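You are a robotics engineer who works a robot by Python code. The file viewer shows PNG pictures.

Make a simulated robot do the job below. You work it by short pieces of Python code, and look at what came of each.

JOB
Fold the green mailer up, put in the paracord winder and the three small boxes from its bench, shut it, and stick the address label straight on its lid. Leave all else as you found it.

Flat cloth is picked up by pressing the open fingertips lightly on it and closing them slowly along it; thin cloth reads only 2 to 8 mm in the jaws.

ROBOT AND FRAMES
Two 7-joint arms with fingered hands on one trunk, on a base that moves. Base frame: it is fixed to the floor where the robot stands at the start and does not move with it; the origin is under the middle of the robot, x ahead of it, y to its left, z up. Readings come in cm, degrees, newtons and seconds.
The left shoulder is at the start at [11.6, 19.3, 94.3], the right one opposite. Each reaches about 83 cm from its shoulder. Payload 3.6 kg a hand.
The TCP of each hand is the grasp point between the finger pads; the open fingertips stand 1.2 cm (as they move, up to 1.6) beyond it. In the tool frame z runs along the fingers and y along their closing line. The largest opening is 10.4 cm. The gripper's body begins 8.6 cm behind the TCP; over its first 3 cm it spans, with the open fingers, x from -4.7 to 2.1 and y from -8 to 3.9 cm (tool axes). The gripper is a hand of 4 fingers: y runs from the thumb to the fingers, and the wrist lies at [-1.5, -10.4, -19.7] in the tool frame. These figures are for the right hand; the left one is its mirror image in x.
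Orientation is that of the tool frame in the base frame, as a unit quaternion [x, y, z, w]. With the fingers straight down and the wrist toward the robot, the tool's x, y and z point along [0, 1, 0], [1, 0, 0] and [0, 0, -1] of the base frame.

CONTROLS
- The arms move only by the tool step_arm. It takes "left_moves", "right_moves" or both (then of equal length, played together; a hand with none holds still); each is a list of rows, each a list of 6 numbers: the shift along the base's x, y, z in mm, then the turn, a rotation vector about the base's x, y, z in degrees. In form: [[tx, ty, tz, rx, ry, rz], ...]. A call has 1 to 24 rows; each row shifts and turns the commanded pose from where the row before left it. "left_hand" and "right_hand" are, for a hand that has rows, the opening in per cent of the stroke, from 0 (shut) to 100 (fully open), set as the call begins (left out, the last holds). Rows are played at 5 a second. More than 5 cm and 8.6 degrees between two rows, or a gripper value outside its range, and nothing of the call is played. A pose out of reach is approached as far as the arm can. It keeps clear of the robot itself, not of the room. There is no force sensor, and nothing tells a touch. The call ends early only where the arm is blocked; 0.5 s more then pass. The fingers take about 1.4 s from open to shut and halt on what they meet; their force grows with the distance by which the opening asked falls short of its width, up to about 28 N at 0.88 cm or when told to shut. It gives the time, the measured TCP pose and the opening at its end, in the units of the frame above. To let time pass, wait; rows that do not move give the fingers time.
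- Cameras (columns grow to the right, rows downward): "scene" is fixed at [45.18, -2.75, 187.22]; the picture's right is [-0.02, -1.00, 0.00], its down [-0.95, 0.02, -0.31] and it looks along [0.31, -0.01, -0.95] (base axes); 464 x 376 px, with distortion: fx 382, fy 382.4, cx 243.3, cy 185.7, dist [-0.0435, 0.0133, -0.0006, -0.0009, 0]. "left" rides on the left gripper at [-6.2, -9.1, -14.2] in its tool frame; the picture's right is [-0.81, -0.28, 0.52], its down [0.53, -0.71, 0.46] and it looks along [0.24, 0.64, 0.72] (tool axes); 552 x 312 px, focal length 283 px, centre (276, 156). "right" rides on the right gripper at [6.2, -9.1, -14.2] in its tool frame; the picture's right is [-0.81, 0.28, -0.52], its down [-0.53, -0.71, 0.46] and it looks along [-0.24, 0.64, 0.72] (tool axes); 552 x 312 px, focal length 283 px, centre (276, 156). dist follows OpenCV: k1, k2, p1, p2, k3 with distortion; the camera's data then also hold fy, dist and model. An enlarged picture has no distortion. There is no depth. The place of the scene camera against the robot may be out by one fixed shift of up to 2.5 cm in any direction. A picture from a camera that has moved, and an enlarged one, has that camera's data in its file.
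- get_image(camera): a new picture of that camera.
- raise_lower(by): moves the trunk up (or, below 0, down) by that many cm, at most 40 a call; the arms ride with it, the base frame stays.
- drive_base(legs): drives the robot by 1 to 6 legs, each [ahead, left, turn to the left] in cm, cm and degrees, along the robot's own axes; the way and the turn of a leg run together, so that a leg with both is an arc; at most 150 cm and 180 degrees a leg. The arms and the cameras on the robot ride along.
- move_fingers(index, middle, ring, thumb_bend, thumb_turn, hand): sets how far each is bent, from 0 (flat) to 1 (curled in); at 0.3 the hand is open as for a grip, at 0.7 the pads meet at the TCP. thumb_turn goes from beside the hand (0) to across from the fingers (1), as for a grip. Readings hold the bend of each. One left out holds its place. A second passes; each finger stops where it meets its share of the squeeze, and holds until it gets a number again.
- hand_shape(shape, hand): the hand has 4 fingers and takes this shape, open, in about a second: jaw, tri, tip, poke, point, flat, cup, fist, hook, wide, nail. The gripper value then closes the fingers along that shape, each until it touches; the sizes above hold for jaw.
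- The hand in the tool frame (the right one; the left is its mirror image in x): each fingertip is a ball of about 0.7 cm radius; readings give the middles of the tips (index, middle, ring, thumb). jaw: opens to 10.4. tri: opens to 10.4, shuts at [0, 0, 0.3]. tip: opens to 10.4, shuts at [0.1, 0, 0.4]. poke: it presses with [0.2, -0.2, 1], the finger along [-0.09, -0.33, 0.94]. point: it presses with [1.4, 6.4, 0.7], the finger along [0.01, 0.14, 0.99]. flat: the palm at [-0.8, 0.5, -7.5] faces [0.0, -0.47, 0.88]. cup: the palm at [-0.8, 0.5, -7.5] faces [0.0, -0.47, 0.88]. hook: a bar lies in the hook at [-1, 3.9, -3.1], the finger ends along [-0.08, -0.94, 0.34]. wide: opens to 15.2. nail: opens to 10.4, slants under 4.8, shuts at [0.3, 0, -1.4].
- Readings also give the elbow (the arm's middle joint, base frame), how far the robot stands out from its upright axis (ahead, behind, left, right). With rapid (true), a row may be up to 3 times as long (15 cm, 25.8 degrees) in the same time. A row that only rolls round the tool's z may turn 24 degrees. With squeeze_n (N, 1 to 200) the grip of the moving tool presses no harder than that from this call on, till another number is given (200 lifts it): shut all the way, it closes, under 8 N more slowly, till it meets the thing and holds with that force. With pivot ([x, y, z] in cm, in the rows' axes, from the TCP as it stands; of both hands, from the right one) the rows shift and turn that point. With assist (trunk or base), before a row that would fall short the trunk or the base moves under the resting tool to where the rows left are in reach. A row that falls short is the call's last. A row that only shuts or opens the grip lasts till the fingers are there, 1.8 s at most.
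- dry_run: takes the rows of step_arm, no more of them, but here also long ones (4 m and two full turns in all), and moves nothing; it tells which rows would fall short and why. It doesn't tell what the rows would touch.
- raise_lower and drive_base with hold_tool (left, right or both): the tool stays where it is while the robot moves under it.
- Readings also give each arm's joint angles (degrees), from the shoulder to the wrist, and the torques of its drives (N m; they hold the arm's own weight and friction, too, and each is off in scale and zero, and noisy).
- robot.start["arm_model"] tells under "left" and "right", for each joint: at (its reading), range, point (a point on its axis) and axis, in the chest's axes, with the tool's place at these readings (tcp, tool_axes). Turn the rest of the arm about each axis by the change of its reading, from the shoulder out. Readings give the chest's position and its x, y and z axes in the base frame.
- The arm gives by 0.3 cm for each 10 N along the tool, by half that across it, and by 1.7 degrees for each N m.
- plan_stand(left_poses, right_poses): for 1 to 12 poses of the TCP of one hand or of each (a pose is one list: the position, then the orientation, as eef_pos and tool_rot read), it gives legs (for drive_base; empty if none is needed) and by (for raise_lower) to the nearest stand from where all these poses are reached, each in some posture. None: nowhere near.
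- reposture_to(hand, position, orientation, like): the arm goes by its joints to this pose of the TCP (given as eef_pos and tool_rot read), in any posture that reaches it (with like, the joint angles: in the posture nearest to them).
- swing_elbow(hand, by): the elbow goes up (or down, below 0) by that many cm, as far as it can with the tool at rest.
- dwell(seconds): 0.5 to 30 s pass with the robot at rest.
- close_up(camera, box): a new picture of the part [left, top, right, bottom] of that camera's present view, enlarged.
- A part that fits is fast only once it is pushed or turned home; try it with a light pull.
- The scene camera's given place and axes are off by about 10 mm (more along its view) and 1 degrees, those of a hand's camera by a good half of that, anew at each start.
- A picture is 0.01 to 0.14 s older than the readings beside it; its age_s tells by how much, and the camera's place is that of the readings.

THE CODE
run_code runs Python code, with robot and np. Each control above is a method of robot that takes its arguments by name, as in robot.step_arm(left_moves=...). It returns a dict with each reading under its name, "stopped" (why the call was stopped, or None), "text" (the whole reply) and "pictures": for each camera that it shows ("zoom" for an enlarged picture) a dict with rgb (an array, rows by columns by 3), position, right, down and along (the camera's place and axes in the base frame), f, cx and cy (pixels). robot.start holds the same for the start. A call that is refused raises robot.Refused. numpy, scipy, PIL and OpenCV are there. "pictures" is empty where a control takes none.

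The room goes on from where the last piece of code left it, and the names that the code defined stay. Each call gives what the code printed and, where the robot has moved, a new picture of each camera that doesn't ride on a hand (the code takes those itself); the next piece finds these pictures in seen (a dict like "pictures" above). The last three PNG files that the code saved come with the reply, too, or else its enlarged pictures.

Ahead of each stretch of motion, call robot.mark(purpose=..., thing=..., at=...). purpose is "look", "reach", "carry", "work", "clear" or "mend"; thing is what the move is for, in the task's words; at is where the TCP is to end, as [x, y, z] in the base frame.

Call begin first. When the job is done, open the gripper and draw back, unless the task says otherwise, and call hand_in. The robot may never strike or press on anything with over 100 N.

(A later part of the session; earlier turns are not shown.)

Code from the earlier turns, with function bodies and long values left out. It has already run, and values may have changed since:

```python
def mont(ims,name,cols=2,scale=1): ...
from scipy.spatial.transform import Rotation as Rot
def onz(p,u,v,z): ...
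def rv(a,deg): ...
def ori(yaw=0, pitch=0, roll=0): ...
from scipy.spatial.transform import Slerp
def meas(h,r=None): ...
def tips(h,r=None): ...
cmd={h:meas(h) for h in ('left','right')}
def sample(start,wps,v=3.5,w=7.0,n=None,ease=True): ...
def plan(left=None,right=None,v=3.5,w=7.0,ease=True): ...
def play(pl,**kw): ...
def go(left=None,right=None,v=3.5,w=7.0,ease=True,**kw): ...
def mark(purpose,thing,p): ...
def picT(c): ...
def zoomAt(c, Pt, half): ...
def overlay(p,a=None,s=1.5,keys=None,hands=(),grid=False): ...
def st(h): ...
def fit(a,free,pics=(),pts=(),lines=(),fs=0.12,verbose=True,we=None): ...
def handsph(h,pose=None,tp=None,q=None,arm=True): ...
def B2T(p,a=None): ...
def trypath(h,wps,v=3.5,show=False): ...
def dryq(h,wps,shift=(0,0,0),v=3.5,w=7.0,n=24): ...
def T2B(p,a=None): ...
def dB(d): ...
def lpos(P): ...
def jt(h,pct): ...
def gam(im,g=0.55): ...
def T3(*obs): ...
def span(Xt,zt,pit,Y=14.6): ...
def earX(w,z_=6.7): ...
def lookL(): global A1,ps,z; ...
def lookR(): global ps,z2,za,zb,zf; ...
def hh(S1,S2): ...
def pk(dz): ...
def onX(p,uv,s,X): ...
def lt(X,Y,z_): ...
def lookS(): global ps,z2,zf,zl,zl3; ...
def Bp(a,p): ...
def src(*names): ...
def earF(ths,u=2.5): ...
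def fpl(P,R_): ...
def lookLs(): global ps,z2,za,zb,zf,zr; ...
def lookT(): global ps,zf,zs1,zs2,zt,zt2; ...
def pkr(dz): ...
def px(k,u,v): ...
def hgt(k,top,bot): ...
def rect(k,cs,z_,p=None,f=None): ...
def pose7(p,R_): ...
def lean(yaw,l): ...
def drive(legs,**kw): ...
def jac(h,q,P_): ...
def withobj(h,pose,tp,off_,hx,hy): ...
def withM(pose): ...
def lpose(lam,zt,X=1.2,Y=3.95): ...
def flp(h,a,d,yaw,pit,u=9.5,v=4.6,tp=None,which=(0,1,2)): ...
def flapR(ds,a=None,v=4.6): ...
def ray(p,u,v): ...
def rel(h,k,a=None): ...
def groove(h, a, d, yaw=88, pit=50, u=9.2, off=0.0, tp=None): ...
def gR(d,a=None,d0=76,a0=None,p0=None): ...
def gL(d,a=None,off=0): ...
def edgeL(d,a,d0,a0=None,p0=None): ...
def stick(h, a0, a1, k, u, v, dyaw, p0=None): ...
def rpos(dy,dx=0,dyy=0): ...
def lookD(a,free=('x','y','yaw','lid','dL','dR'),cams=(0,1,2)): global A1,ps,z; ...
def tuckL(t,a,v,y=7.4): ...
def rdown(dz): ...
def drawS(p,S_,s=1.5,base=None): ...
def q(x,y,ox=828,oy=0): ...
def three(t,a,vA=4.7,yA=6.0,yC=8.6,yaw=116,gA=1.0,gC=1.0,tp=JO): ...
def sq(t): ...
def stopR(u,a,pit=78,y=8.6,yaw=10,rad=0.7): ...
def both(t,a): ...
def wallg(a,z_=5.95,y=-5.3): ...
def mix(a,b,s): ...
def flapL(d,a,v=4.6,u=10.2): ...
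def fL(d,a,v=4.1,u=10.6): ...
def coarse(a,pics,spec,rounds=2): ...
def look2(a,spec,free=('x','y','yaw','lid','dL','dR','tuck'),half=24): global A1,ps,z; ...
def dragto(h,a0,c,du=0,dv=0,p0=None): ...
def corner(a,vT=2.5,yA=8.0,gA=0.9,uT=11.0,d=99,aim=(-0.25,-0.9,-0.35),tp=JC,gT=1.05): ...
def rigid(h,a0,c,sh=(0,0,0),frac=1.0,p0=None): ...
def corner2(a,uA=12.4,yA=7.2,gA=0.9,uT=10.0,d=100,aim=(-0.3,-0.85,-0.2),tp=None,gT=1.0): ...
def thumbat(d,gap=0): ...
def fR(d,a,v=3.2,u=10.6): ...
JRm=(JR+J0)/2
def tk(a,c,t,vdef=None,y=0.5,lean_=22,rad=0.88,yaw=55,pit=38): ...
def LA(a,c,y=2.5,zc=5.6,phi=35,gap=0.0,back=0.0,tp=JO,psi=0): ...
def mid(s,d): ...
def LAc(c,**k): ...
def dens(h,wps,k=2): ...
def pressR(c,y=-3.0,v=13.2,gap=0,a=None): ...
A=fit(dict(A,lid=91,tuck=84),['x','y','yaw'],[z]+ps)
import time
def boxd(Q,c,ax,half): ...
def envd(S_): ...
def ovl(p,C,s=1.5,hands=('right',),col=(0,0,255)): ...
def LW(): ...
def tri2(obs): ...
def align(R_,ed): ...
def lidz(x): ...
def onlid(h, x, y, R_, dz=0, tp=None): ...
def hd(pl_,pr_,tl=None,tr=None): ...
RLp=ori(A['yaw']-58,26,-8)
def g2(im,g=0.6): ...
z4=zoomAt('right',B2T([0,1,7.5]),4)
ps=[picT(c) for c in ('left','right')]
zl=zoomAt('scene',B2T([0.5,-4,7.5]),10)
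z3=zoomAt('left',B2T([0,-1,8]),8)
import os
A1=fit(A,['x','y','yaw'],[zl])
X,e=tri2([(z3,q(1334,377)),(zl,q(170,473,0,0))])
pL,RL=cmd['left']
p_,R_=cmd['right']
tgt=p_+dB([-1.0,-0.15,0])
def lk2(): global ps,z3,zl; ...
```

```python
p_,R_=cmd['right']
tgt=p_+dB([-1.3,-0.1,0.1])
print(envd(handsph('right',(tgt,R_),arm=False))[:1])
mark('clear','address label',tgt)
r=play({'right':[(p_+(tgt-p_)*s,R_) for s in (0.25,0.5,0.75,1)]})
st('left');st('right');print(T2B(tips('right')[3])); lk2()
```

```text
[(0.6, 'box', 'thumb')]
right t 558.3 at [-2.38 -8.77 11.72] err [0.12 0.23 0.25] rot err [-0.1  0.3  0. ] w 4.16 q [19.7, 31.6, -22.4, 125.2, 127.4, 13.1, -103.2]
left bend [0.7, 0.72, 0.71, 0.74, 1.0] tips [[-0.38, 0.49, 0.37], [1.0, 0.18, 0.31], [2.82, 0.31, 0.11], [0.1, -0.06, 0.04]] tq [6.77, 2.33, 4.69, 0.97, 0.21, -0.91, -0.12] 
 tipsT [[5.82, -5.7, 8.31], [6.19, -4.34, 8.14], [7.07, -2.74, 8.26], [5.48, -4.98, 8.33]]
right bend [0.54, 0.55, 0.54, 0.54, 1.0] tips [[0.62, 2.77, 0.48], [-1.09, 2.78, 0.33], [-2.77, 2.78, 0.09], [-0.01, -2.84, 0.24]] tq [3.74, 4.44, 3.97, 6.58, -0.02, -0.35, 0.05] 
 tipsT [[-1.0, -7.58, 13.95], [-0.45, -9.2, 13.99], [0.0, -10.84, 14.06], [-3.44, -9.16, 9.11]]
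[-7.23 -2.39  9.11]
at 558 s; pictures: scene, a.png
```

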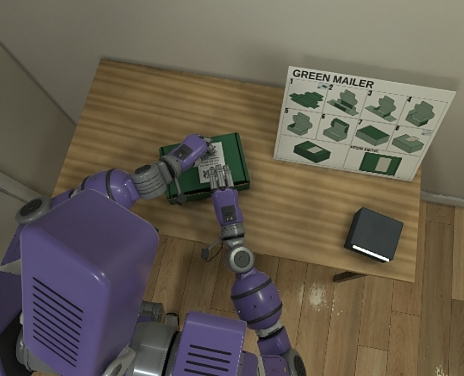

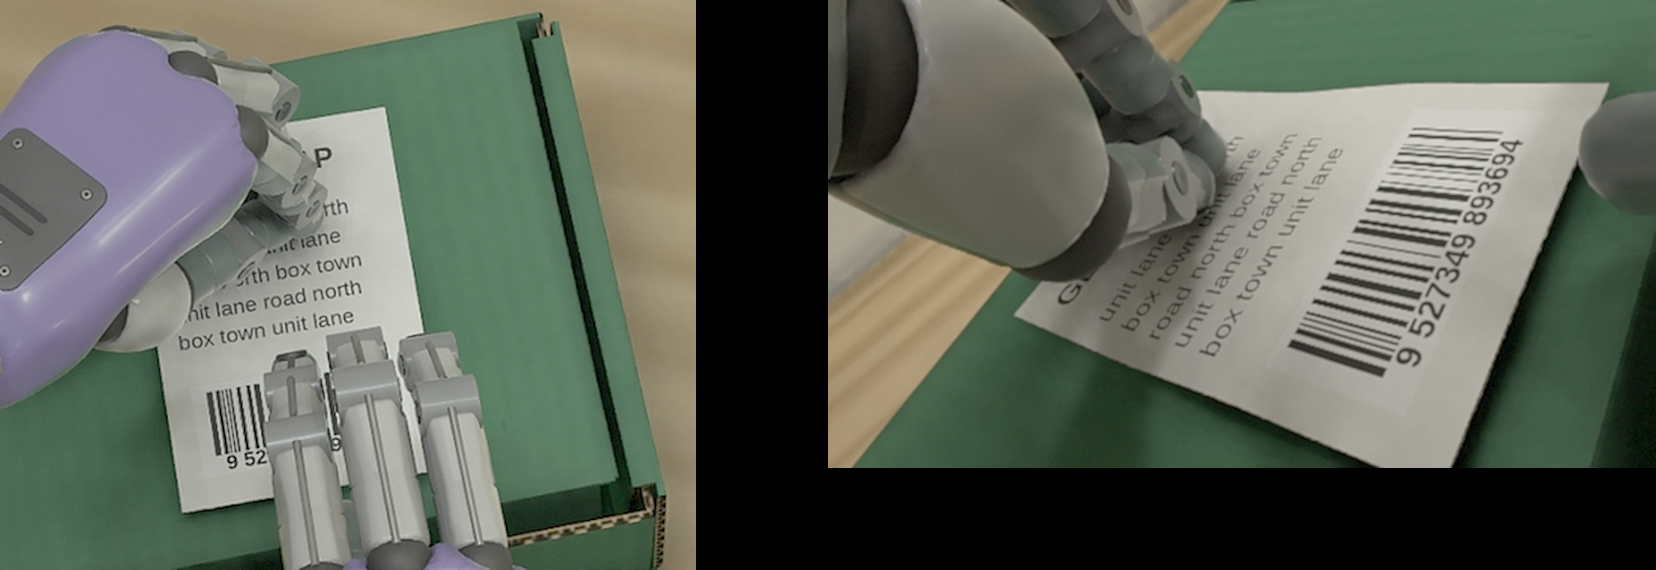

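```python
def lidz(x): return np.interp(x,[-6.6,7.9],[7.1,7.37])
for yw,pit in ((20,22),(35,25),(45,25),(55,30)):
    RS=ori(A['yaw']+yw,pit)
    P=lambda x,y,dz=0: onlid('right',x,y,RS,dz,tp=JRm)
    HL=onlid('left',1.5,7.3,RLp)
    print(yw,pit,(JRm@RS.T)[:,2].round(2),[hd(meas('left'),P(x,-2.2),None,JRm) for x in (-1.2,-4.4)],[hd(HL,P(x,0),None,JRm) for x in (4.6,-4.4)])
    wp=[P(-4,-2.2,4),P(-1.2,-2.2),P(-4.4,-2.2),P(4.6,-4),P(-4.4,-4),P(4.6,0),P(-4.4,0)]
    print(dryq('right',wp)); Q=trypath('right',wp)
```

```text
20 22 [-0.25 -0.23  0.12 -0.28] [(np.float64(-0.1), 'thumb', 'f0'), (np.float64(1.9), 'thumb', 'f1')] [(np.float64(2.8), 'f1', 'f0'), (np.float64(4.6), 'f0', 'f1')]
every row is in reach
right n 21 maxerr 0.4 at 4 maxstep [38. 10. 38.  8. 13.  7. 16.] min [  23.   31. -146.  104.  133.   16. -112.] max [147.  63. -26. 130. 164.  33. -52.] end [ 140.   40. -146.  124.  160.   31.  -57.]
35 25 [-0.23 -0.21  0.14 -0.3 ] [(np.float64(0.3), 'f0', 'f2'), (np.float64(1.9), 'thumb', 'f1')] [(np.float64(2.8), 'f1', 'f0'), (np.float64(4.7), 'f0', 'f1')]
every row is in reach
right n 22 maxerr 0.2 at 5 maxstep [26. 10. 26.  8. 11.  7.  9.] min [  22.   37. -130.   94.  131.   -8. -108.] max [134.  66. -25. 127. 164.  20. -59.] end [ 127.   52. -129.  116.  143.    7.  -60.]
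45 25 [-0.23 -0.21  0.14 -0.3 ] [(np.float64(0.2), 'f0', 'f2'), (np.float64(1.8), 'thumb', 'f1')] [(np.float64(2.9), 'f1', 'f0'), (np.float64(4.6), 'f0', 'f1')]
every row is in reach
right n 23 maxerr 0.1 at 5 maxstep [22. 10. 21.  9.  9.  8.  7.] min [  22.   37. -121.   86.  131.  -25. -104.] max [127.  67. -25. 126. 164.  16. -63.] end [ 114.   56. -110.  110.  136.  -12.  -63.]
55 30 [-0.18 -0.17  0.17 -0.32] [(np.float64(0.2), 'f0', 'f2'), (np.float64(2.2), 'thumb', 'f1')] [(np.float64(3.4), 'f1', 'f0'), (np.float64(5.0), 'f0', 'f1')]
every row is in reach
right n 24 maxerr 0.1 at 5 maxstep [13.  9. 11. 10.  6.  9.  7.] min [  21.   36.  -78.   74.  130.  -47. -102.] max [ 94.  65. -24. 125. 148.  13. -70.] end [ 85.  55. -73. 101. 130. -36. -70.]
at 558 s; pictures: scene
```

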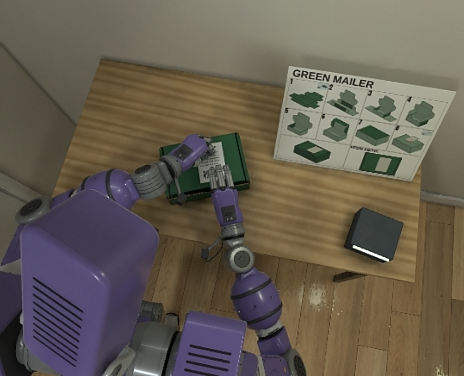

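```python
RS=rv(dB([0,1,0]),6)@ori(A['yaw']+55,36)
tpR=np.array([[0.65,0.4,0.38],[-1.16,0.36,0.4],[-2.79,0.3,-0.03],[-0.1,-0.06,0.1]])
print((tpR@RS.T)[:,2].round(2))
def P(x,y,dz=0):
    T_=tpR@RS.T; p=B2T([x,y,0])-T_[1]; p[2]=lidz(x)+0.75+dz-T_[:3,2].min(); return p,RS
p_,R_=cmd['right']; slr=Slerp([0,1],Rot.from_matrix([R_,RS]))
wp=[(p_+dB([0.3,-0.3,0.8]),slr(0.3).as_matrix()),P(-3.6,-3.0,2.2),P(-3.0,-2.6,0.7)+(1.0,),P(-3.0,-2.6,-0.3)+(0.4,)]
pp=sample(cmd['right'],wp)
for i,x in enumerate(pp):
    tp=jt('right',max(0,40-5*i)) if i<8 else tpR
    print(i,T2B(x[0]).round(1),hd(meas('left'),x,None,tp),envd(handsph('right',x,tp,arm=False))[0])
print([T2B(x).round(1).tolist() for x in wp[-1][0]+tpR@RS.T],dryq('right',wp)); Q=trypath('right',wp)
```

```text
[-0.05 -0.24 -0.05 -0.12]
0 [-6.2 -2.7 11.6] (np.float64(3.4), 'thumb', 'f0') (0.8, 'box', 'thumb')
1 [-6.1 -2.8 11.9] (np.float64(3.3), 'thumb', 'f0') (1.4, 'box', 'thumb')
2 [-6.  -2.9 12.2] (np.float64(3.3), 'thumb', 'f0') (1.9, 'box', 'thumb')
3 [-5.9 -2.9 12.1] (np.float64(3.2), 'thumb', 'f0') (2.1, 'box', 'thumb')
4 [-5.7 -2.9 11.8] (np.float64(3.2), 'thumb', 'f0') (2.1, 'box', 'thumb')
5 [-5.5 -2.9 11.5] (np.float64(3.3), 'thumb', 'f0') (2.1, 'box', 'thumb')
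6 [-5.4 -2.8 11.2] (np.float64(3.2), 'palm', 'f1') (2.0, 'box', 'thumb')
7 [-5.2 -2.8 11. ] (np.float64(2.8), 'palm', 'f1') (1.9, 'box', 'thumb')
8 [-5.  -2.8 10.7] (np.float64(2.8), 'palm', 'f1') (2.3, 'box', 'f1')
9 [-4.9 -2.8 10.4] (np.float64(2.4), 'f0', 'f2') (2.0, 'box', 'f1')
10 [-4.5 -2.6  9.6] (np.float64(2.1), 'f0', 'f2') (1.2, 'box', 'f1')
11 [-4.2 -2.4  8.8] (np.float64(1.8), 'f0', 'f2') (0.4, 'box', 'f1')
12 [-4.2 -2.4  8.4] (np.float64(1.9), 'f0', 'f2') (0.0, 'box', 'f1')
13 [-4.2 -2.4  8. ] (np.float64(2.1), 'f0', 'f2') (-0.4, 'box', 'f1')
14 [-4.2 -2.4  7.9] (np.float64(2.1), 'f0', 'f2') (-0.6, 'box', 'f1')
[[-4.5, -1.5, 7.8], [-3.0, -2.6, 7.6], [-1.8, -3.8, 7.8], [-4.2, -2.4, 7.7]] every row is in reach
right n 15 maxerr 0.0 at 4 maxstep [10.  9.  8.  6.  7.  9.  6.] min [  21.   36.  -67.   90.  130.  -45. -102.] max [ 83.  63. -24. 125. 146.  13. -71.] end [ 80.  51. -65.  90. 134. -45. -73.]
at 558 s; pictures: scene
```

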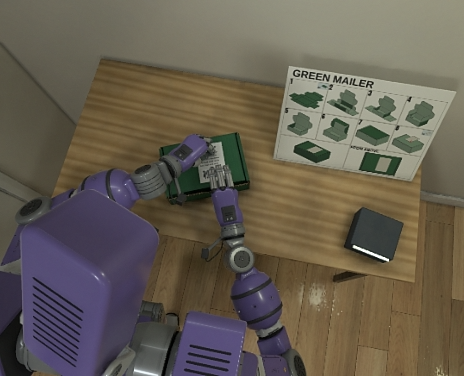

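```python
mark('work','address label',wp[-1][0])
r=go(right=wp,right_hand=0); st('right'); st('left'); lk2()
```

```text
right t 561.7 at [-0.61 -7.96  8.28] err [ 0.09 -0.01  0.42] rot err [ 0.2  0.  -0.2] w 0.01 q [81.9, 51.3, -67.5, 90.0, 136.3, -44.6, -74.2]
right bend [0.7, 0.71, 0.71, 0.71, 1.0] tips [[0.55, 0.46, 0.39], [-0.98, 0.25, 0.32], [-2.84, 0.36, -0.05], [0.04, -0.23, 0.13]] tq [8.26, 4.3, 6.43, 1.66, -0.03, 0.21, -0.07] 
 tipsT [[-1.03, -7.26, 8.25], [0.41, -7.79, 8.06], [2.23, -8.28, 8.27], [-0.7, -8.07, 8.05]]
left bend [0.7, 0.72, 0.71, 0.74, 1.0] tips [[-0.38, 0.49, 0.37], [1.0, 0.18, 0.31], [2.82, 0.31, 0.11], [0.1, -0.06, 0.04]] tq [7.0, 2.6, 4.87, 1.41, 0.2, -0.9, -0.12] 
 tipsT [[5.85, -5.69, 8.31], [6.22, -4.34, 8.14], [7.1, -2.73, 8.26], [5.51, -4.97, 8.33]]
at 562 s; pictures: scene, a.png
```

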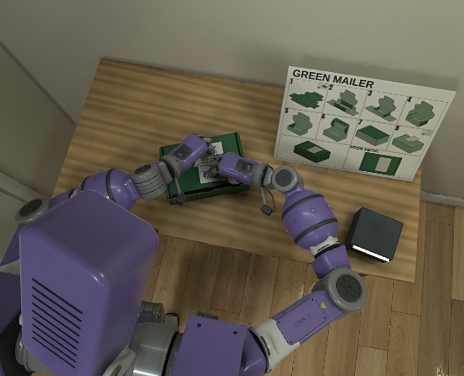

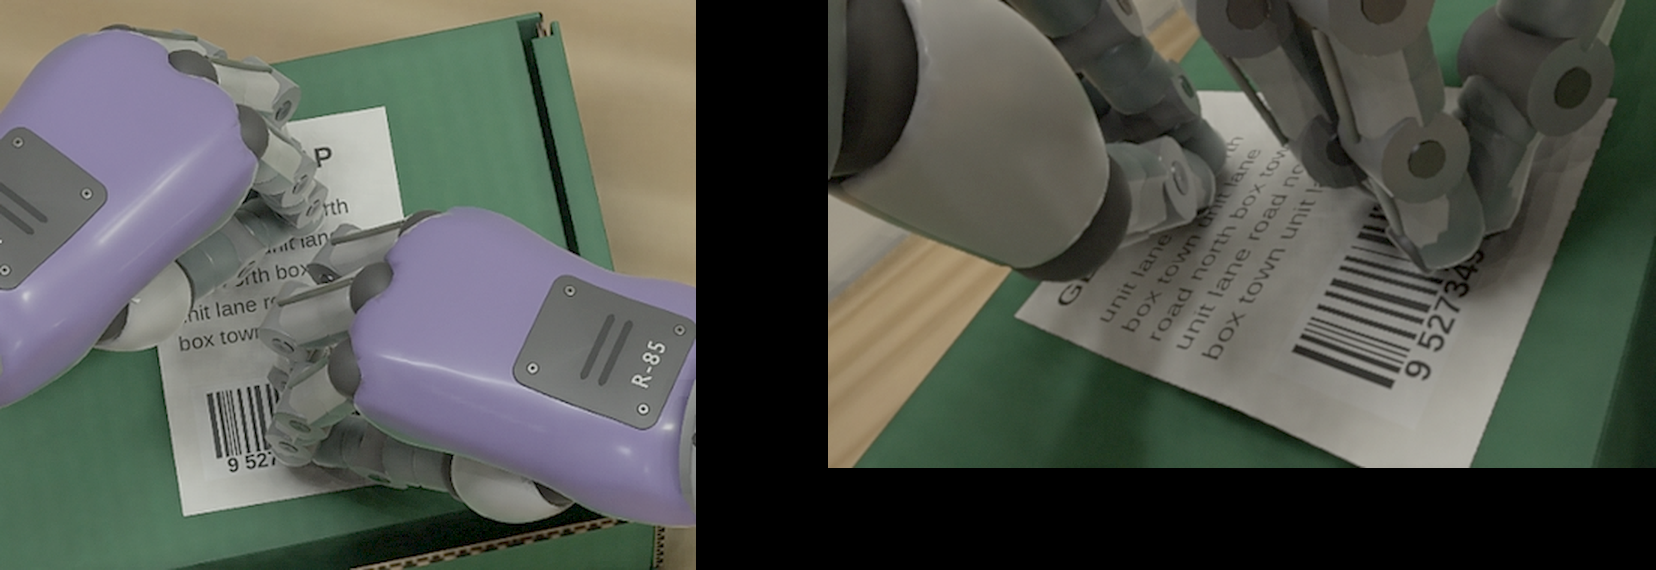

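```python
pL,RL=cmd['left']
HL=onlid('left',1.0,7.0,RLp,dz=-0.3)
wl=[(pL+[0,0,1.0],RL,0.8),(pL+dB([-0.3,1.5,2.2]),RL,1.5),(HL[0]+dB([0,-1.2,2.2]),RLp,2.5),(HL[0]+[0,0,0.8],RLp,1.2),HL+(0.5,)]
print(dryq('left',wl),[hd(w_[:2],meas('right')) for w_ in wl])
mark('reach','lid of the mailer',HL[0])
r=go(left=wl); st('left')
def lk3():
    global ps,zl,z3,z4
    ps=[picT(c) for c in ('left','right')]
    zl=zoomAt('scene',B2T([0.5,-1,7.5]),15); z3=zoomAt('left',B2T([0,-1,7.5]),8); z4=zoomAt('right',B2T([0,-1,7.5]),9)
    mont([gam(overlay(zl,None,1.5)),g2(overlay(z3,None,1.5)),g2(overlay(z4,None,1.5))],'a.png')
lk3()
```

```text
every row is in reach [(np.float64(2.2), 'f0', 'f2'), (np.float64(2.5), 'f0', 'f2'), (np.float64(5.4), 'f0', 'f1'), (np.float64(6.4), 'f0', 'f1'), (np.float64(6.4), 'f0', 'f1')]
left t 563.9 at [-0.28  2.09  8.32] err [0.05 0.1  0.42] rot err [-0.2 -0.4 -0.1] w 0.01 q [67.8, 41.7, -60.7, 123.2, 11.1, -53.3, 53.3]
left bend [0.7, 0.71, 0.71, 0.74, 1.0] tips [[-0.38, 0.49, 0.37], [1.0, 0.18, 0.31], [2.82, 0.31, 0.11], [0.1, -0.06, 0.04]] tq [5.81, 3.52, 5.32, 2.3, 0.08, -0.1, -0.05] 
 tipsT [[0.08, 1.47, 8.23], [0.44, 2.83, 8.06], [1.31, 4.44, 8.19], [-0.27, 2.19, 8.25]]
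at 564 s; pictures: scene, a.png
```

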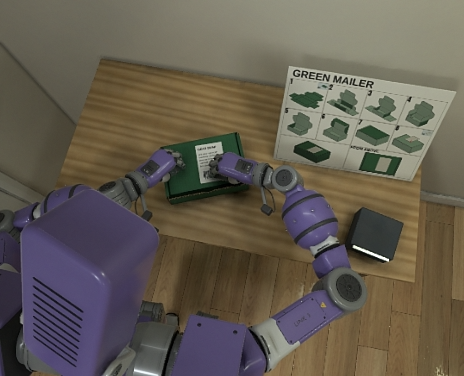

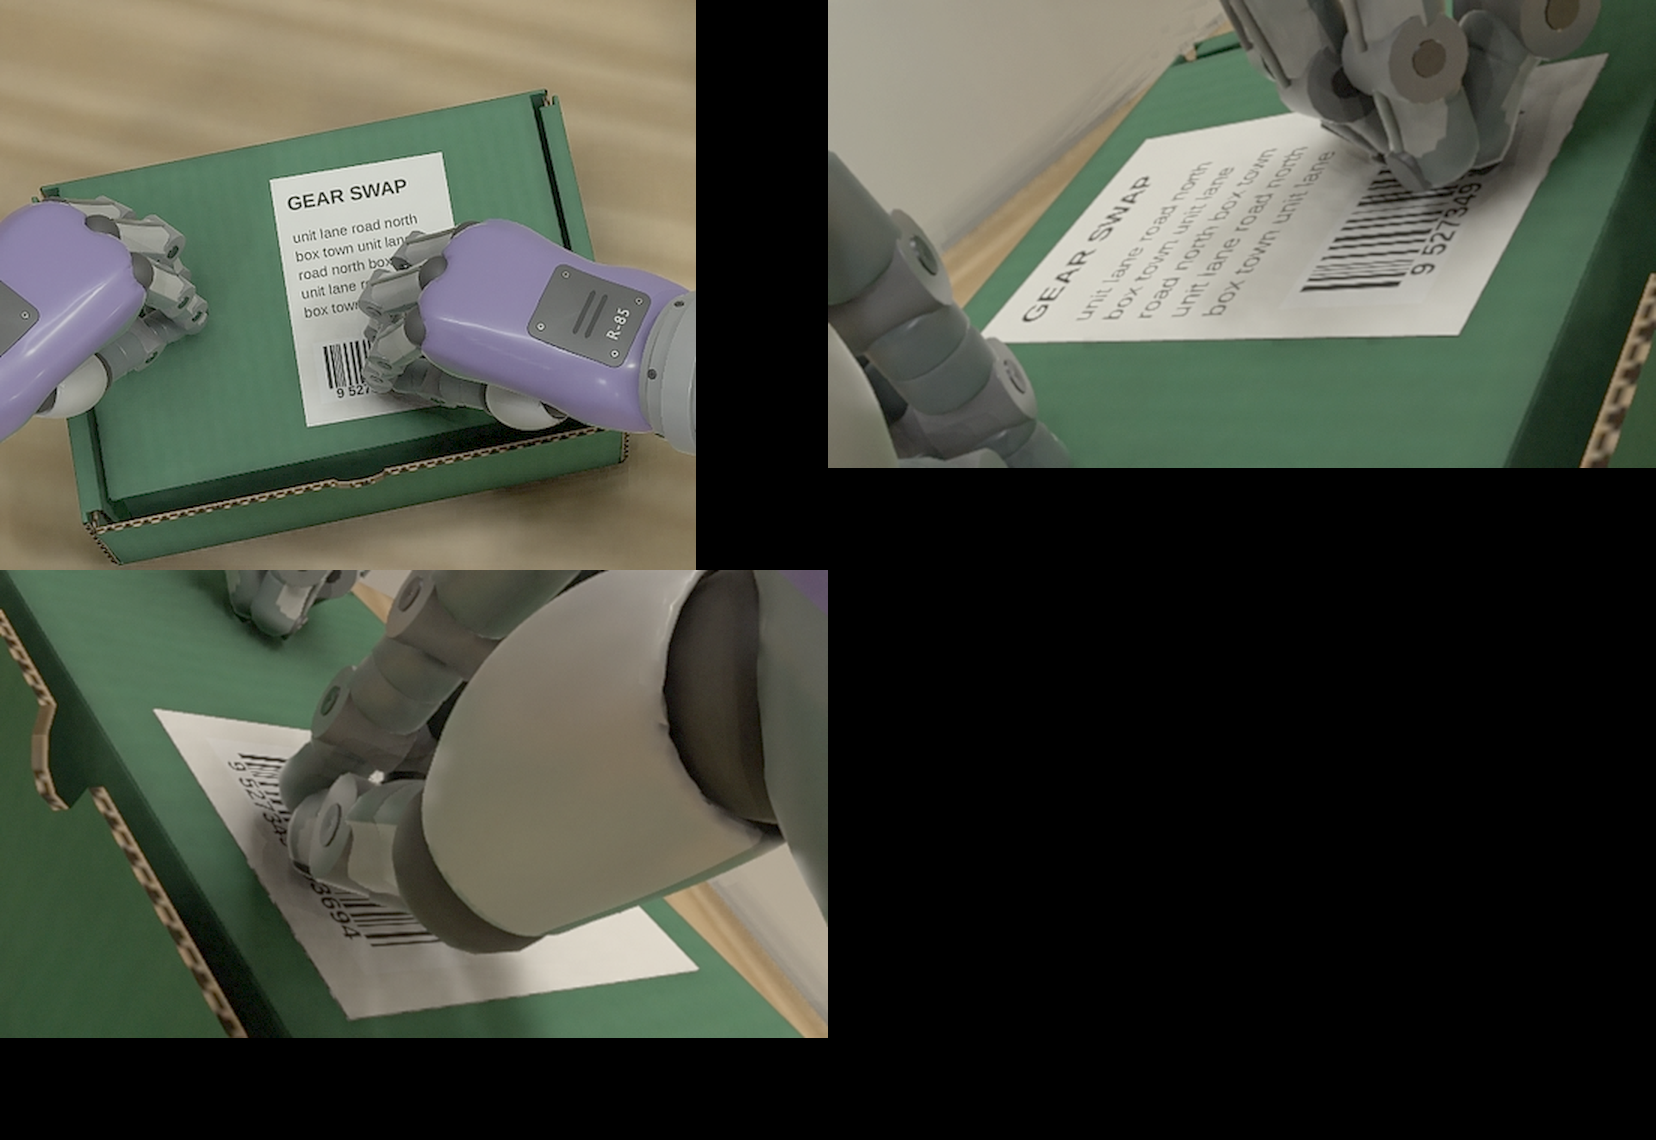

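```python
def labpose():
    z_=zoomAt('scene',B2T([0.5,-1,7.5]),13); im=z_['rgb'].astype(float); m=((im.min(2)>120)&(np.abs(im[...,0]-im[...,1])<22)&(im[...,2]>0.8*im[...,0])).astype('uint8')
    return z_,m
c0=[T2B(onz(zl,*q(*uv,0,0),7.3)).round(2).tolist() for uv in ((270,179),(442,152),(307,426))]; print(c0)
zl0=zl
p_,R_=cmd['right']
tgt=p_+dB([0,-0.45,0.1])
mark('work','address label',tgt)
r=play({'right':[(p_+(tgt-p_)*s,R_) for s in (0.33,0.66,1)]}); st('right'); lk3()
```

```text
[[6.24, 1.58, 7.3], [5.92, -6.05, 7.3], [-5.32, 1.98, 7.3]]
right t 564.8 at [-0.49 -8.18  8.28] err [0.03 0.18 0.32] rot err [ 0.3  0.1 -0.1] w 0.01 q [82.0, 51.4, -67.2, 89.6, 136.4, -45.2, -74.3]
right bend [0.7, 0.71, 0.71, 0.71, 1.0] tips [[0.8, 0.51, 0.43], [-0.98, 0.25, 0.32], [-2.84, 0.36, -0.05], [0.05, -0.17, 0.23]] tq [8.7, 5.17, 8.09, 1.67, 0.25, 0.11, -0.09] 
 tipsT [[-1.14, -7.37, 8.27], [0.53, -8.0, 8.06], [2.35, -8.49, 8.27], [-0.57, -8.18, 8.0]]
at 565 s; pictures: scene, a.png
```

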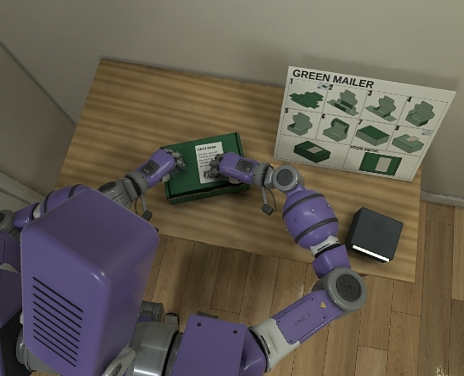

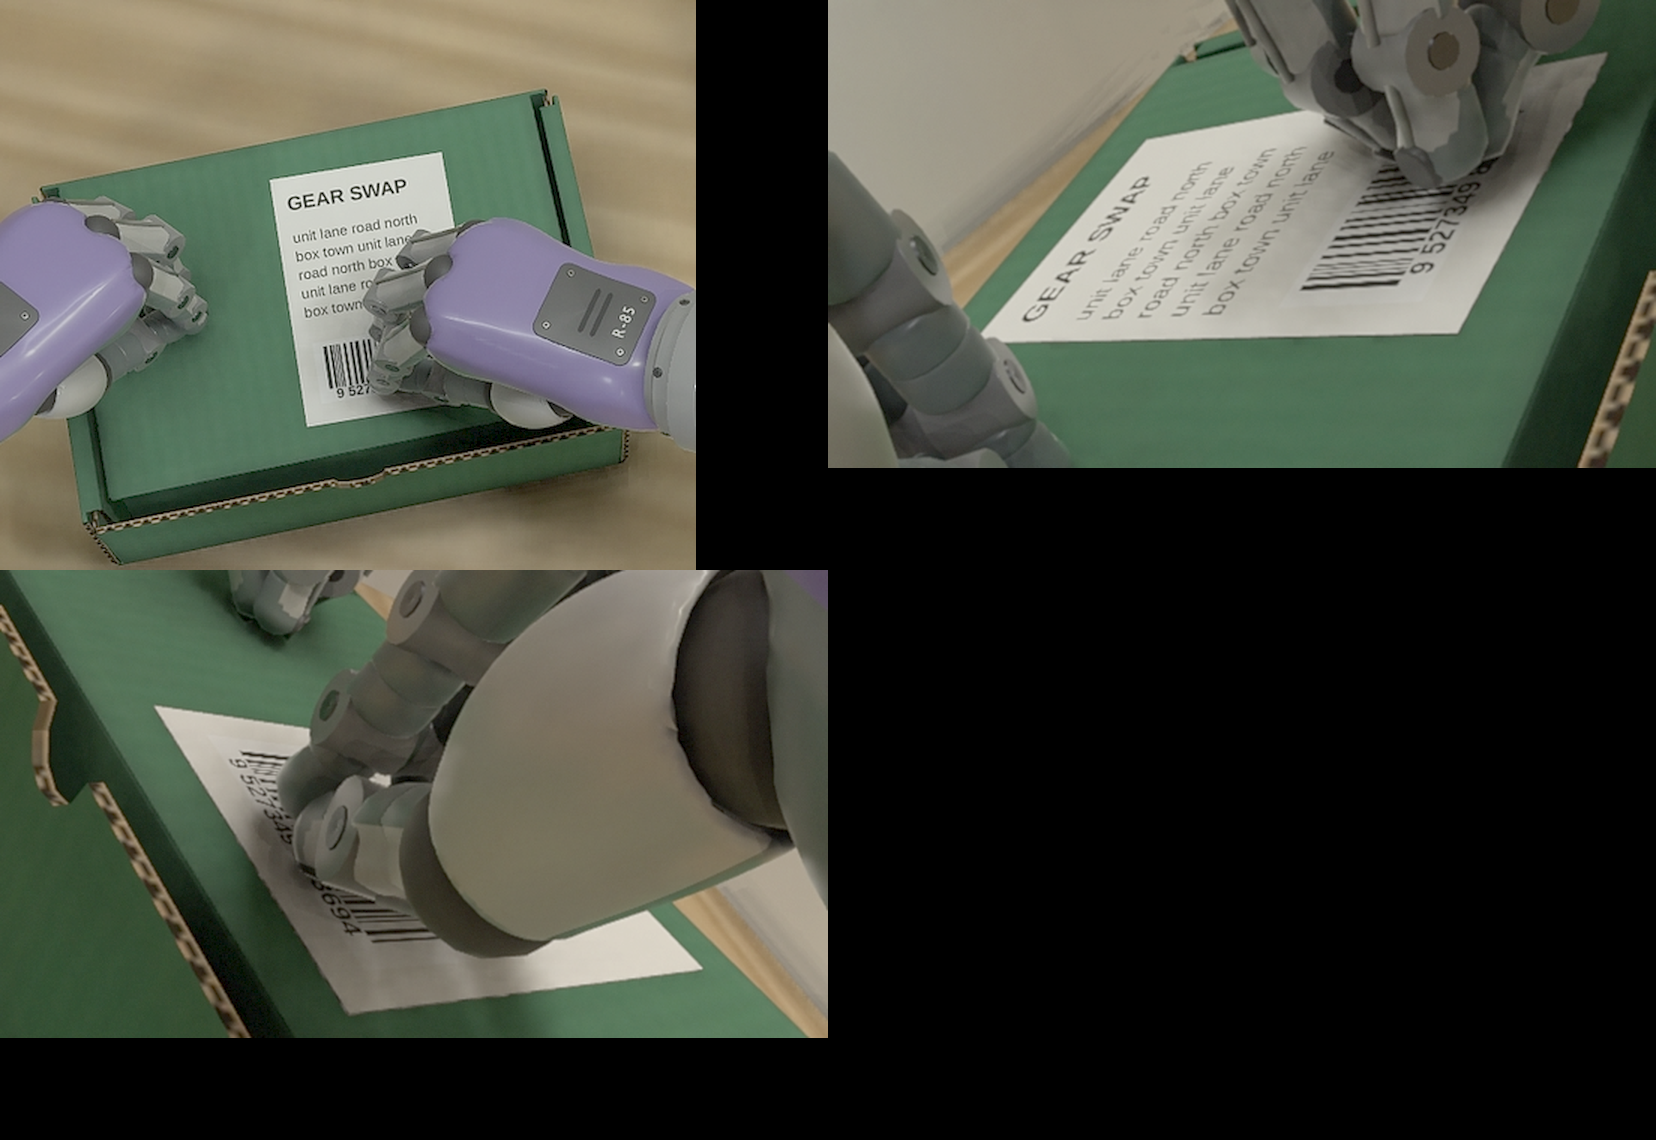

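```python
wp=[P(-3.5,-4.2,-0.1)+(0.6,)]
mark('work','address label',wp[-1][0])
r=go(right=wp); st('right'); lk3()
```

```text
right t 565.9 at [-0.3  -9.59  8.18] err [0.22 0.03 0.13] rot err [ 0.2  0.1 -0.4] w 0.01 q [81.4, 52.4, -66.1, 88.7, 137.2, -47.0, -75.4]
right bend [0.7, 0.71, 0.71, 0.71, 1.0] tips [[0.8, 0.51, 0.43], [-0.98, 0.25, 0.32], [-2.84, 0.36, -0.05], [0.05, -0.17, 0.23]] tq [8.94, 5.64, 8.32, 1.99, 0.41, 0.02, -0.05] 
 tipsT [[-0.95, -8.78, 8.16], [0.72, -9.42, 7.96], [2.54, -9.92, 8.17], [-0.38, -9.59, 7.9]]
at 566 s; pictures: scene, a.png
```

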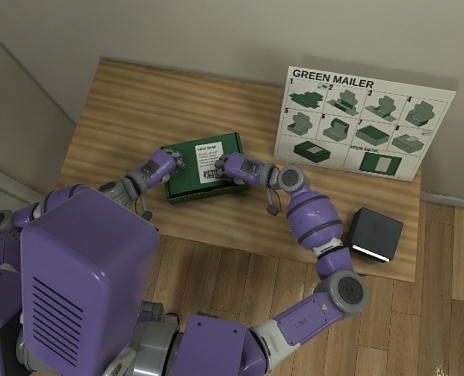

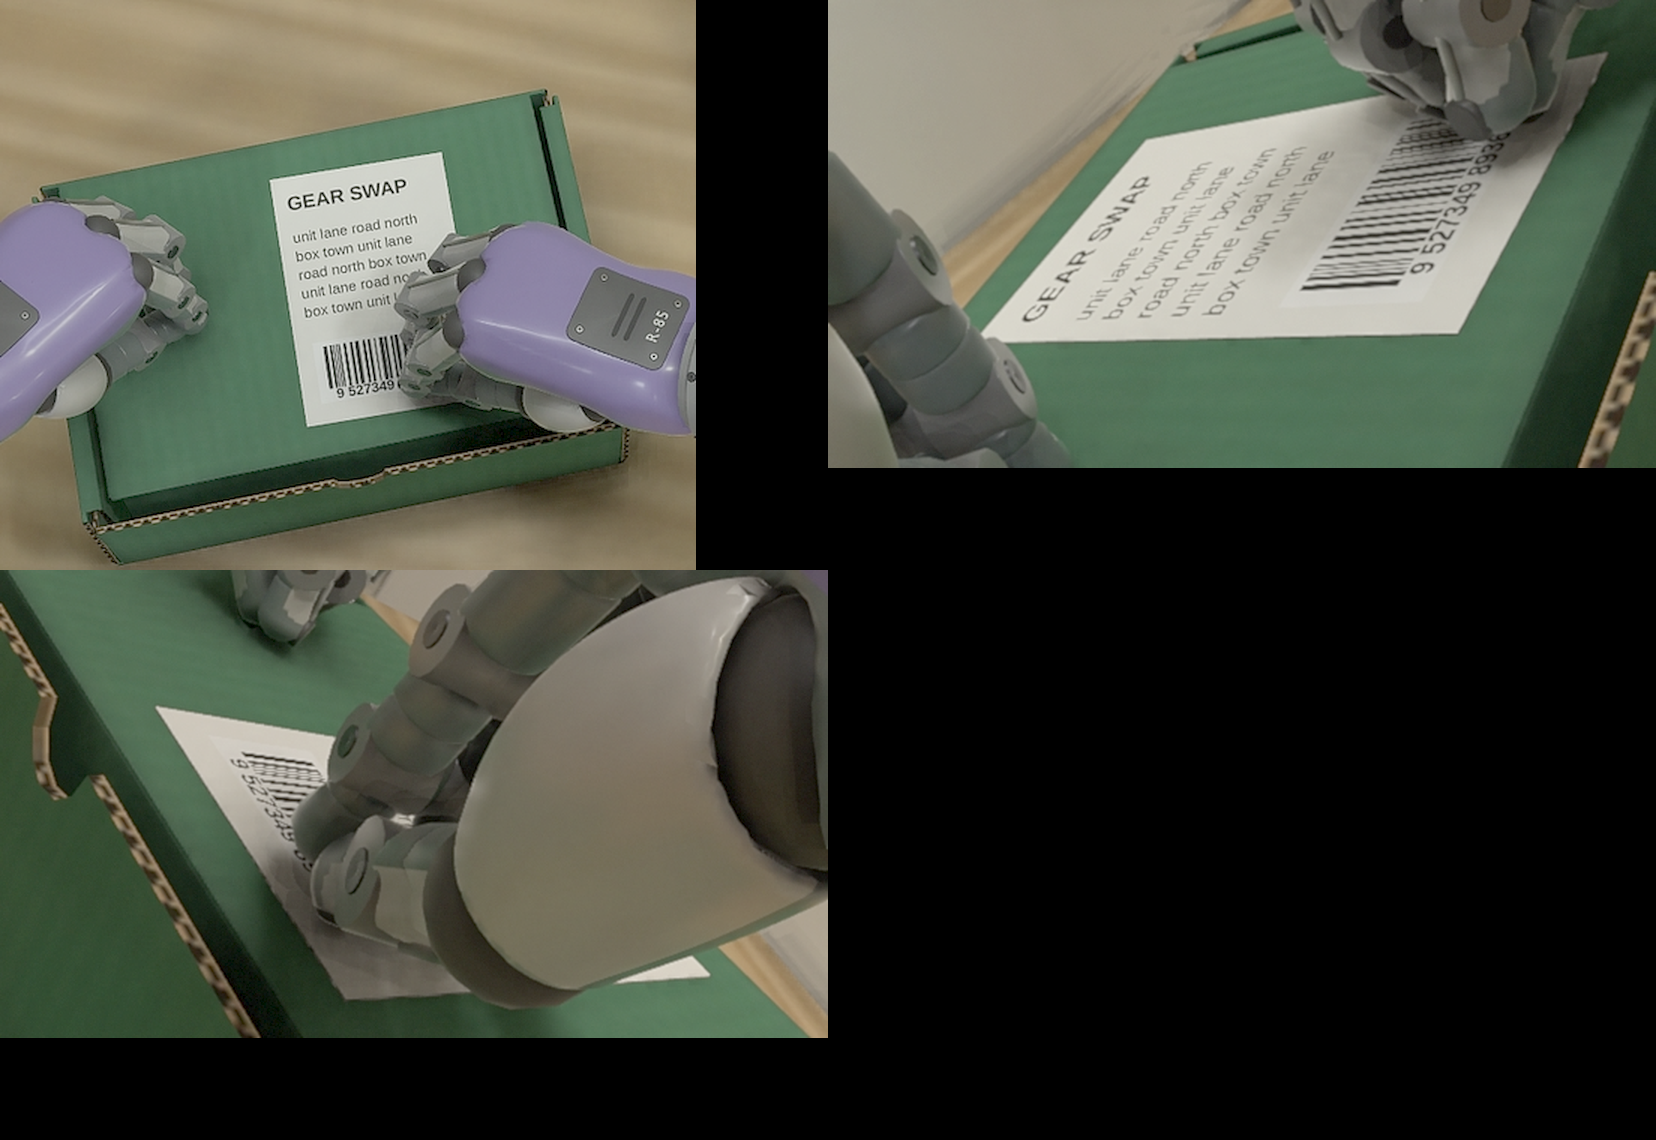

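```python
wp1=[P(4.9,-4.5,-0.15)+(0.8,)]
wp2=[P(5.0,-2.1,-0.15)+(0.8,),P(-3.5,-1.9,-0.15)+(0.8,),P(-3.5,0.5,-0.15)+(0.8,),P(5.0,0.3,-0.15)+(0.8,)]
print(dryq('right',wp1+wp2),[hd(meas('left'),w_[:2]) for w_ in wp1+wp2])
mark('work','address label',wp1[-1][0])
r=go(right=wp1); st('right'); lk3(); A1=fit(A,['x','y','yaw'],[zl])
```

```text
every row is in reach [(np.float64(8.1), 'f0', 'f0'), (np.float64(5.7), 'f1', 'f0'), (np.float64(6.0), 'f0', 'f1'), (np.float64(3.9), 'f0', 'f1'), (np.float64(3.4), 'f1', 'f0')]
right t 568.7 at [ 7.43 -6.51  8.51] err [0.13 0.06 0.35] rot err [ 0.2  0.1 -0.2] w 0.01 q [88.9, 36.6, -66.8, 65.1, 136.4, -55.0, -77.7]
right bend [0.69, 0.71, 0.71, 0.71, 1.0] tips [[0.8, 0.51, 0.43], [-0.98, 0.25, 0.32], [-2.84, 0.36, -0.05], [0.02, -0.23, 0.22]] tq [10.97, 2.75, 6.41, 1.88, -0.03, 0.67, -0.14] 
 tipsT [[6.78, -5.69, 8.5], [8.46, -6.33, 8.29], [10.28, -6.82, 8.49], [7.37, -6.57, 8.2]]
{'x': 2.12, 'y': -3.81, 'yaw': 23.25} median res 0.02 n 300
at 569 s; pictures: scene, a.png
```

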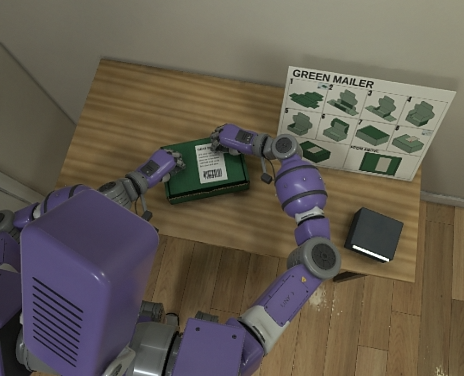

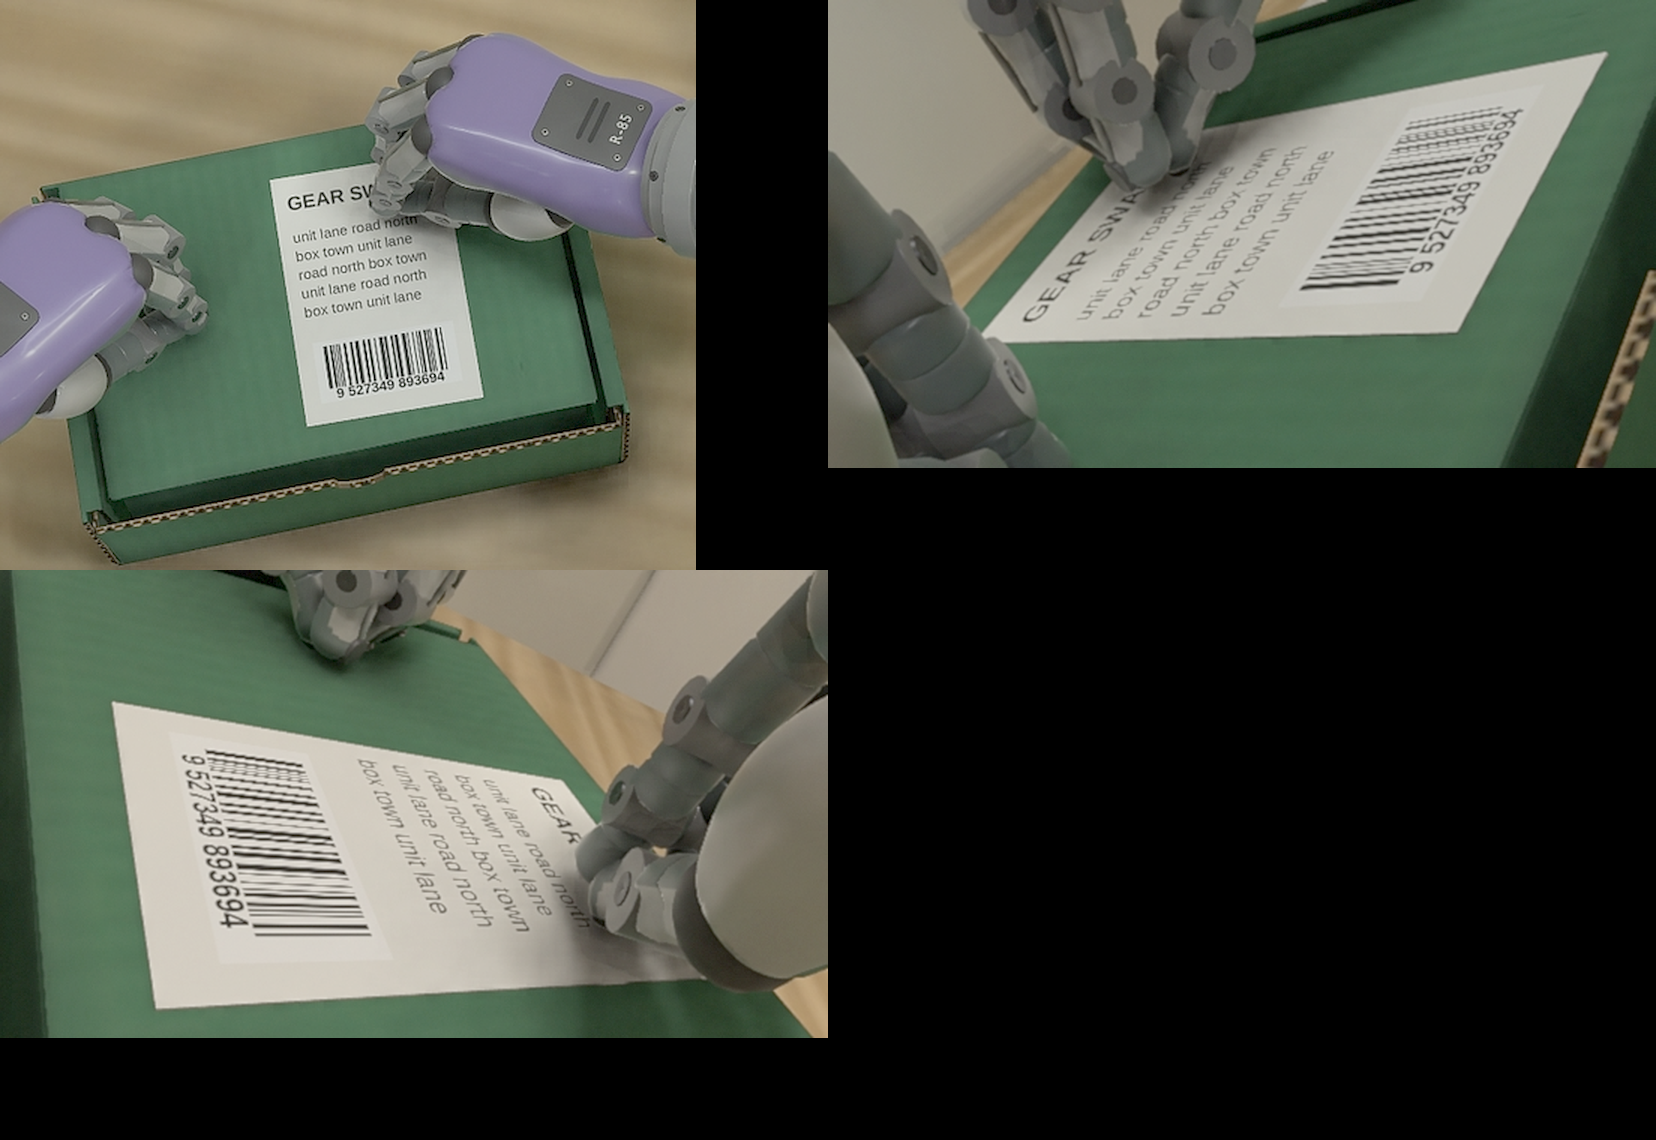

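```python
mark('work','address label',wp2[-1][0])
r=go(right=wp2); st('right'); lk3()
```

```text
right t 575.3 at [ 5.52 -1.83  8.56] err [0.02 0.29 0.4 ] rot err [ 0.2  0.1 -0.2] w 0.01 q [88.8, 36.2, -70.0, 73.5, 134.0, -46.6, -72.5]
right bend [0.67, 0.71, 0.71, 0.72, 1.0] tips [[0.57, 0.49, 0.55], [-1.17, 0.13, 0.31], [-2.84, 0.36, -0.05], [0.1, -0.43, 0.2]] tq [10.22, 2.76, 6.62, 1.66, -0.04, 0.74, -0.17] 
 tipsT [[5.09, -1.01, 8.41], [6.7, -1.8, 8.27], [8.36, -2.15, 8.54], [5.33, -2.05, 8.17]]
at 575 s; pictures: scene, a.png
```

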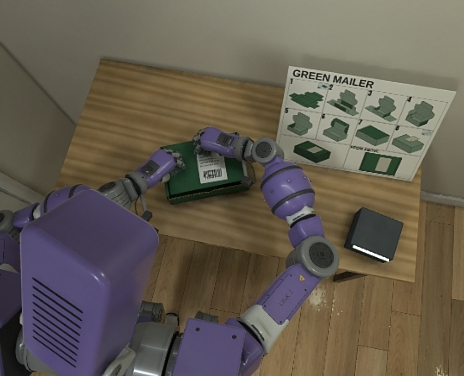

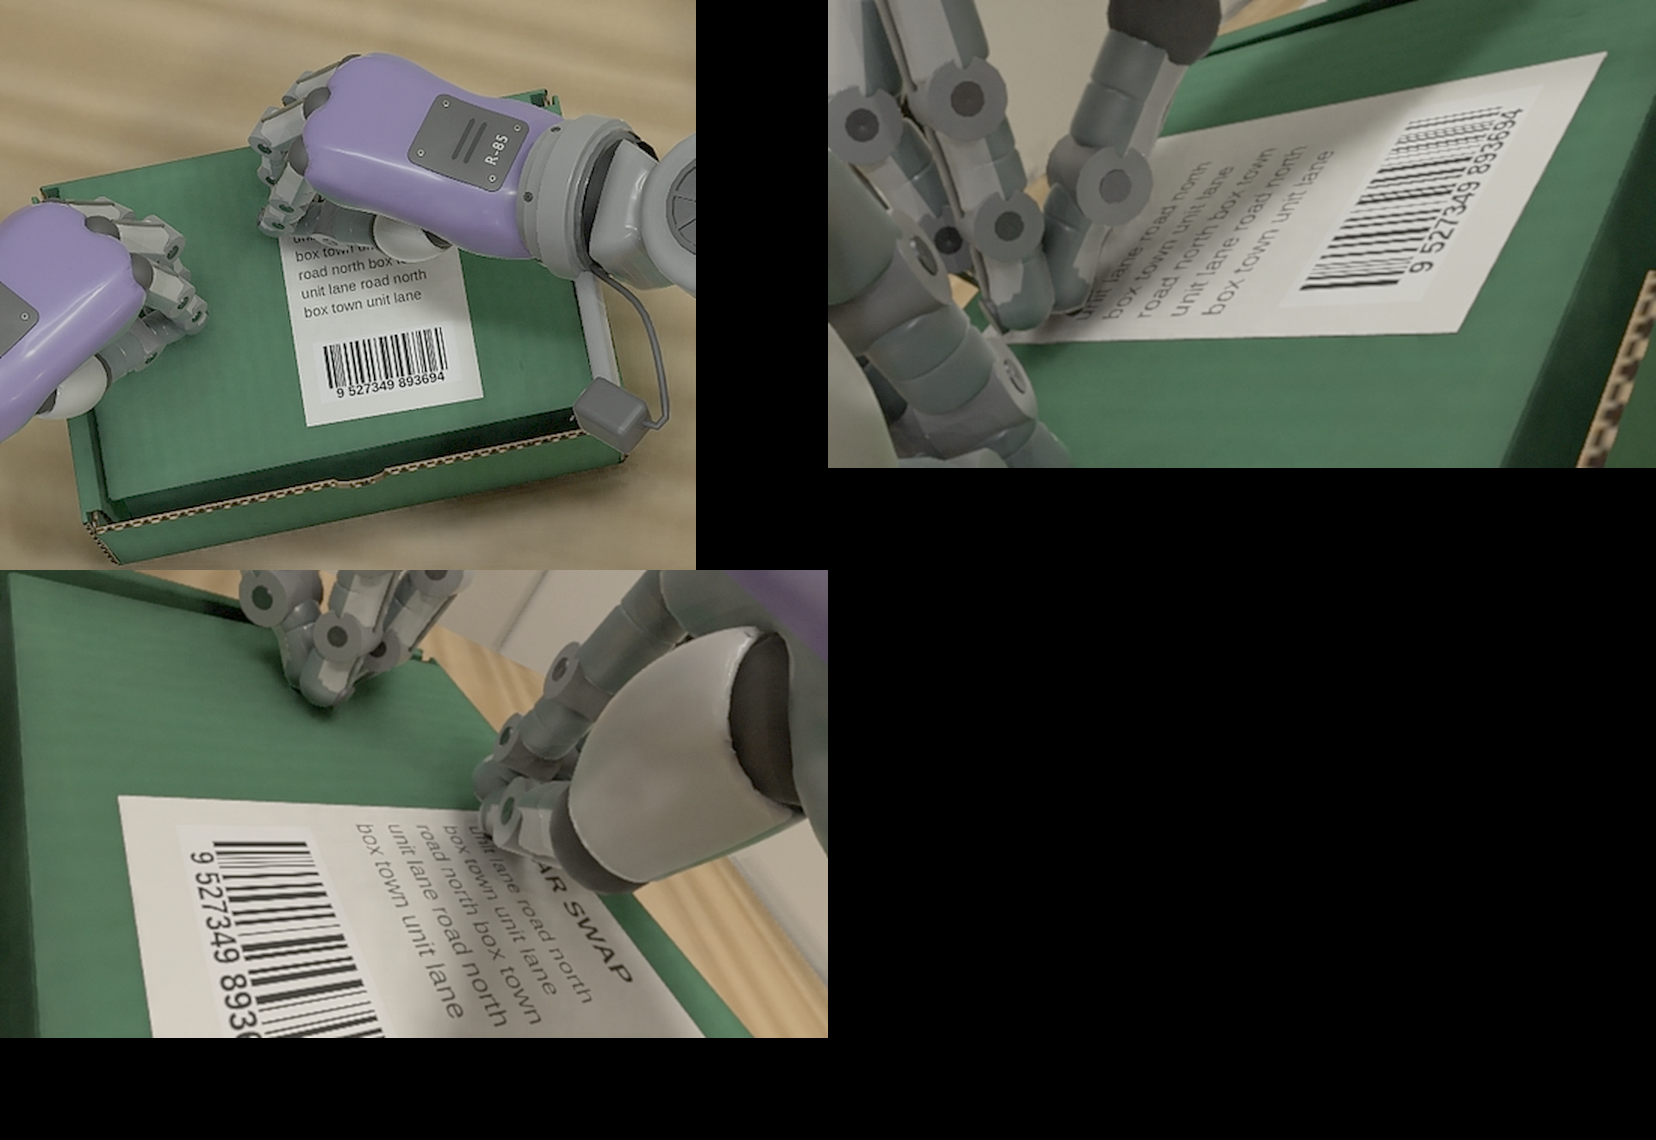

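```python
pL,RL=cmd['left']; pR,RR=cmd['right']
eL=np.array([-10,14,21.]); eR=np.array([-8,-20,22.])
wl=[(pL+[0,0,2.5],RL,1.2),(pL+[-1.5,2,7],RL),(eL,ori(-30,40,-5))]
wr=[(pR+[0,0,2.5],RR,1.2),(pR+[-2,-3,7],RR),(eR,ori(62,42))]
print(dryq('left',wl),dryq('right',wr))
pl=plan(left=wl,right=wr)
print([hd(a_,b_,jt('left',100),jt('right',100))[0] for a_,b_ in zip(pl['left'],pl['right'])][3:],[envd(handsph(h,x,jt(h,100),arm=False))[0][0] for h in pl for x in pl[h][3:]])
```

```text
left hand would fall short: row 7, 8, 9 (row 7: joint 4 at its end (1 is at the shoulder); short by 2.6 cm and 3.0 degrees; the last pose is in reach with the trunk moved by 10.0 cm; with assist the robot looks for a place from which the rows are in reach) every row is in reach
[np.float64(-0.1), np.float64(1.5), np.float64(5.3), np.float64(9.8), np.float64(14.3), np.float64(18.8), np.float64(23.4), np.float64(25.7)] [1.2, 3.7, 5.5, 7.5, 9.7, 11.9, 14.2, 15.3, 2.4, 4.1, 5.1, 6.2, 8.1, 10.5, 13.1, 14.5]
at 575 s; pictures: scene
```

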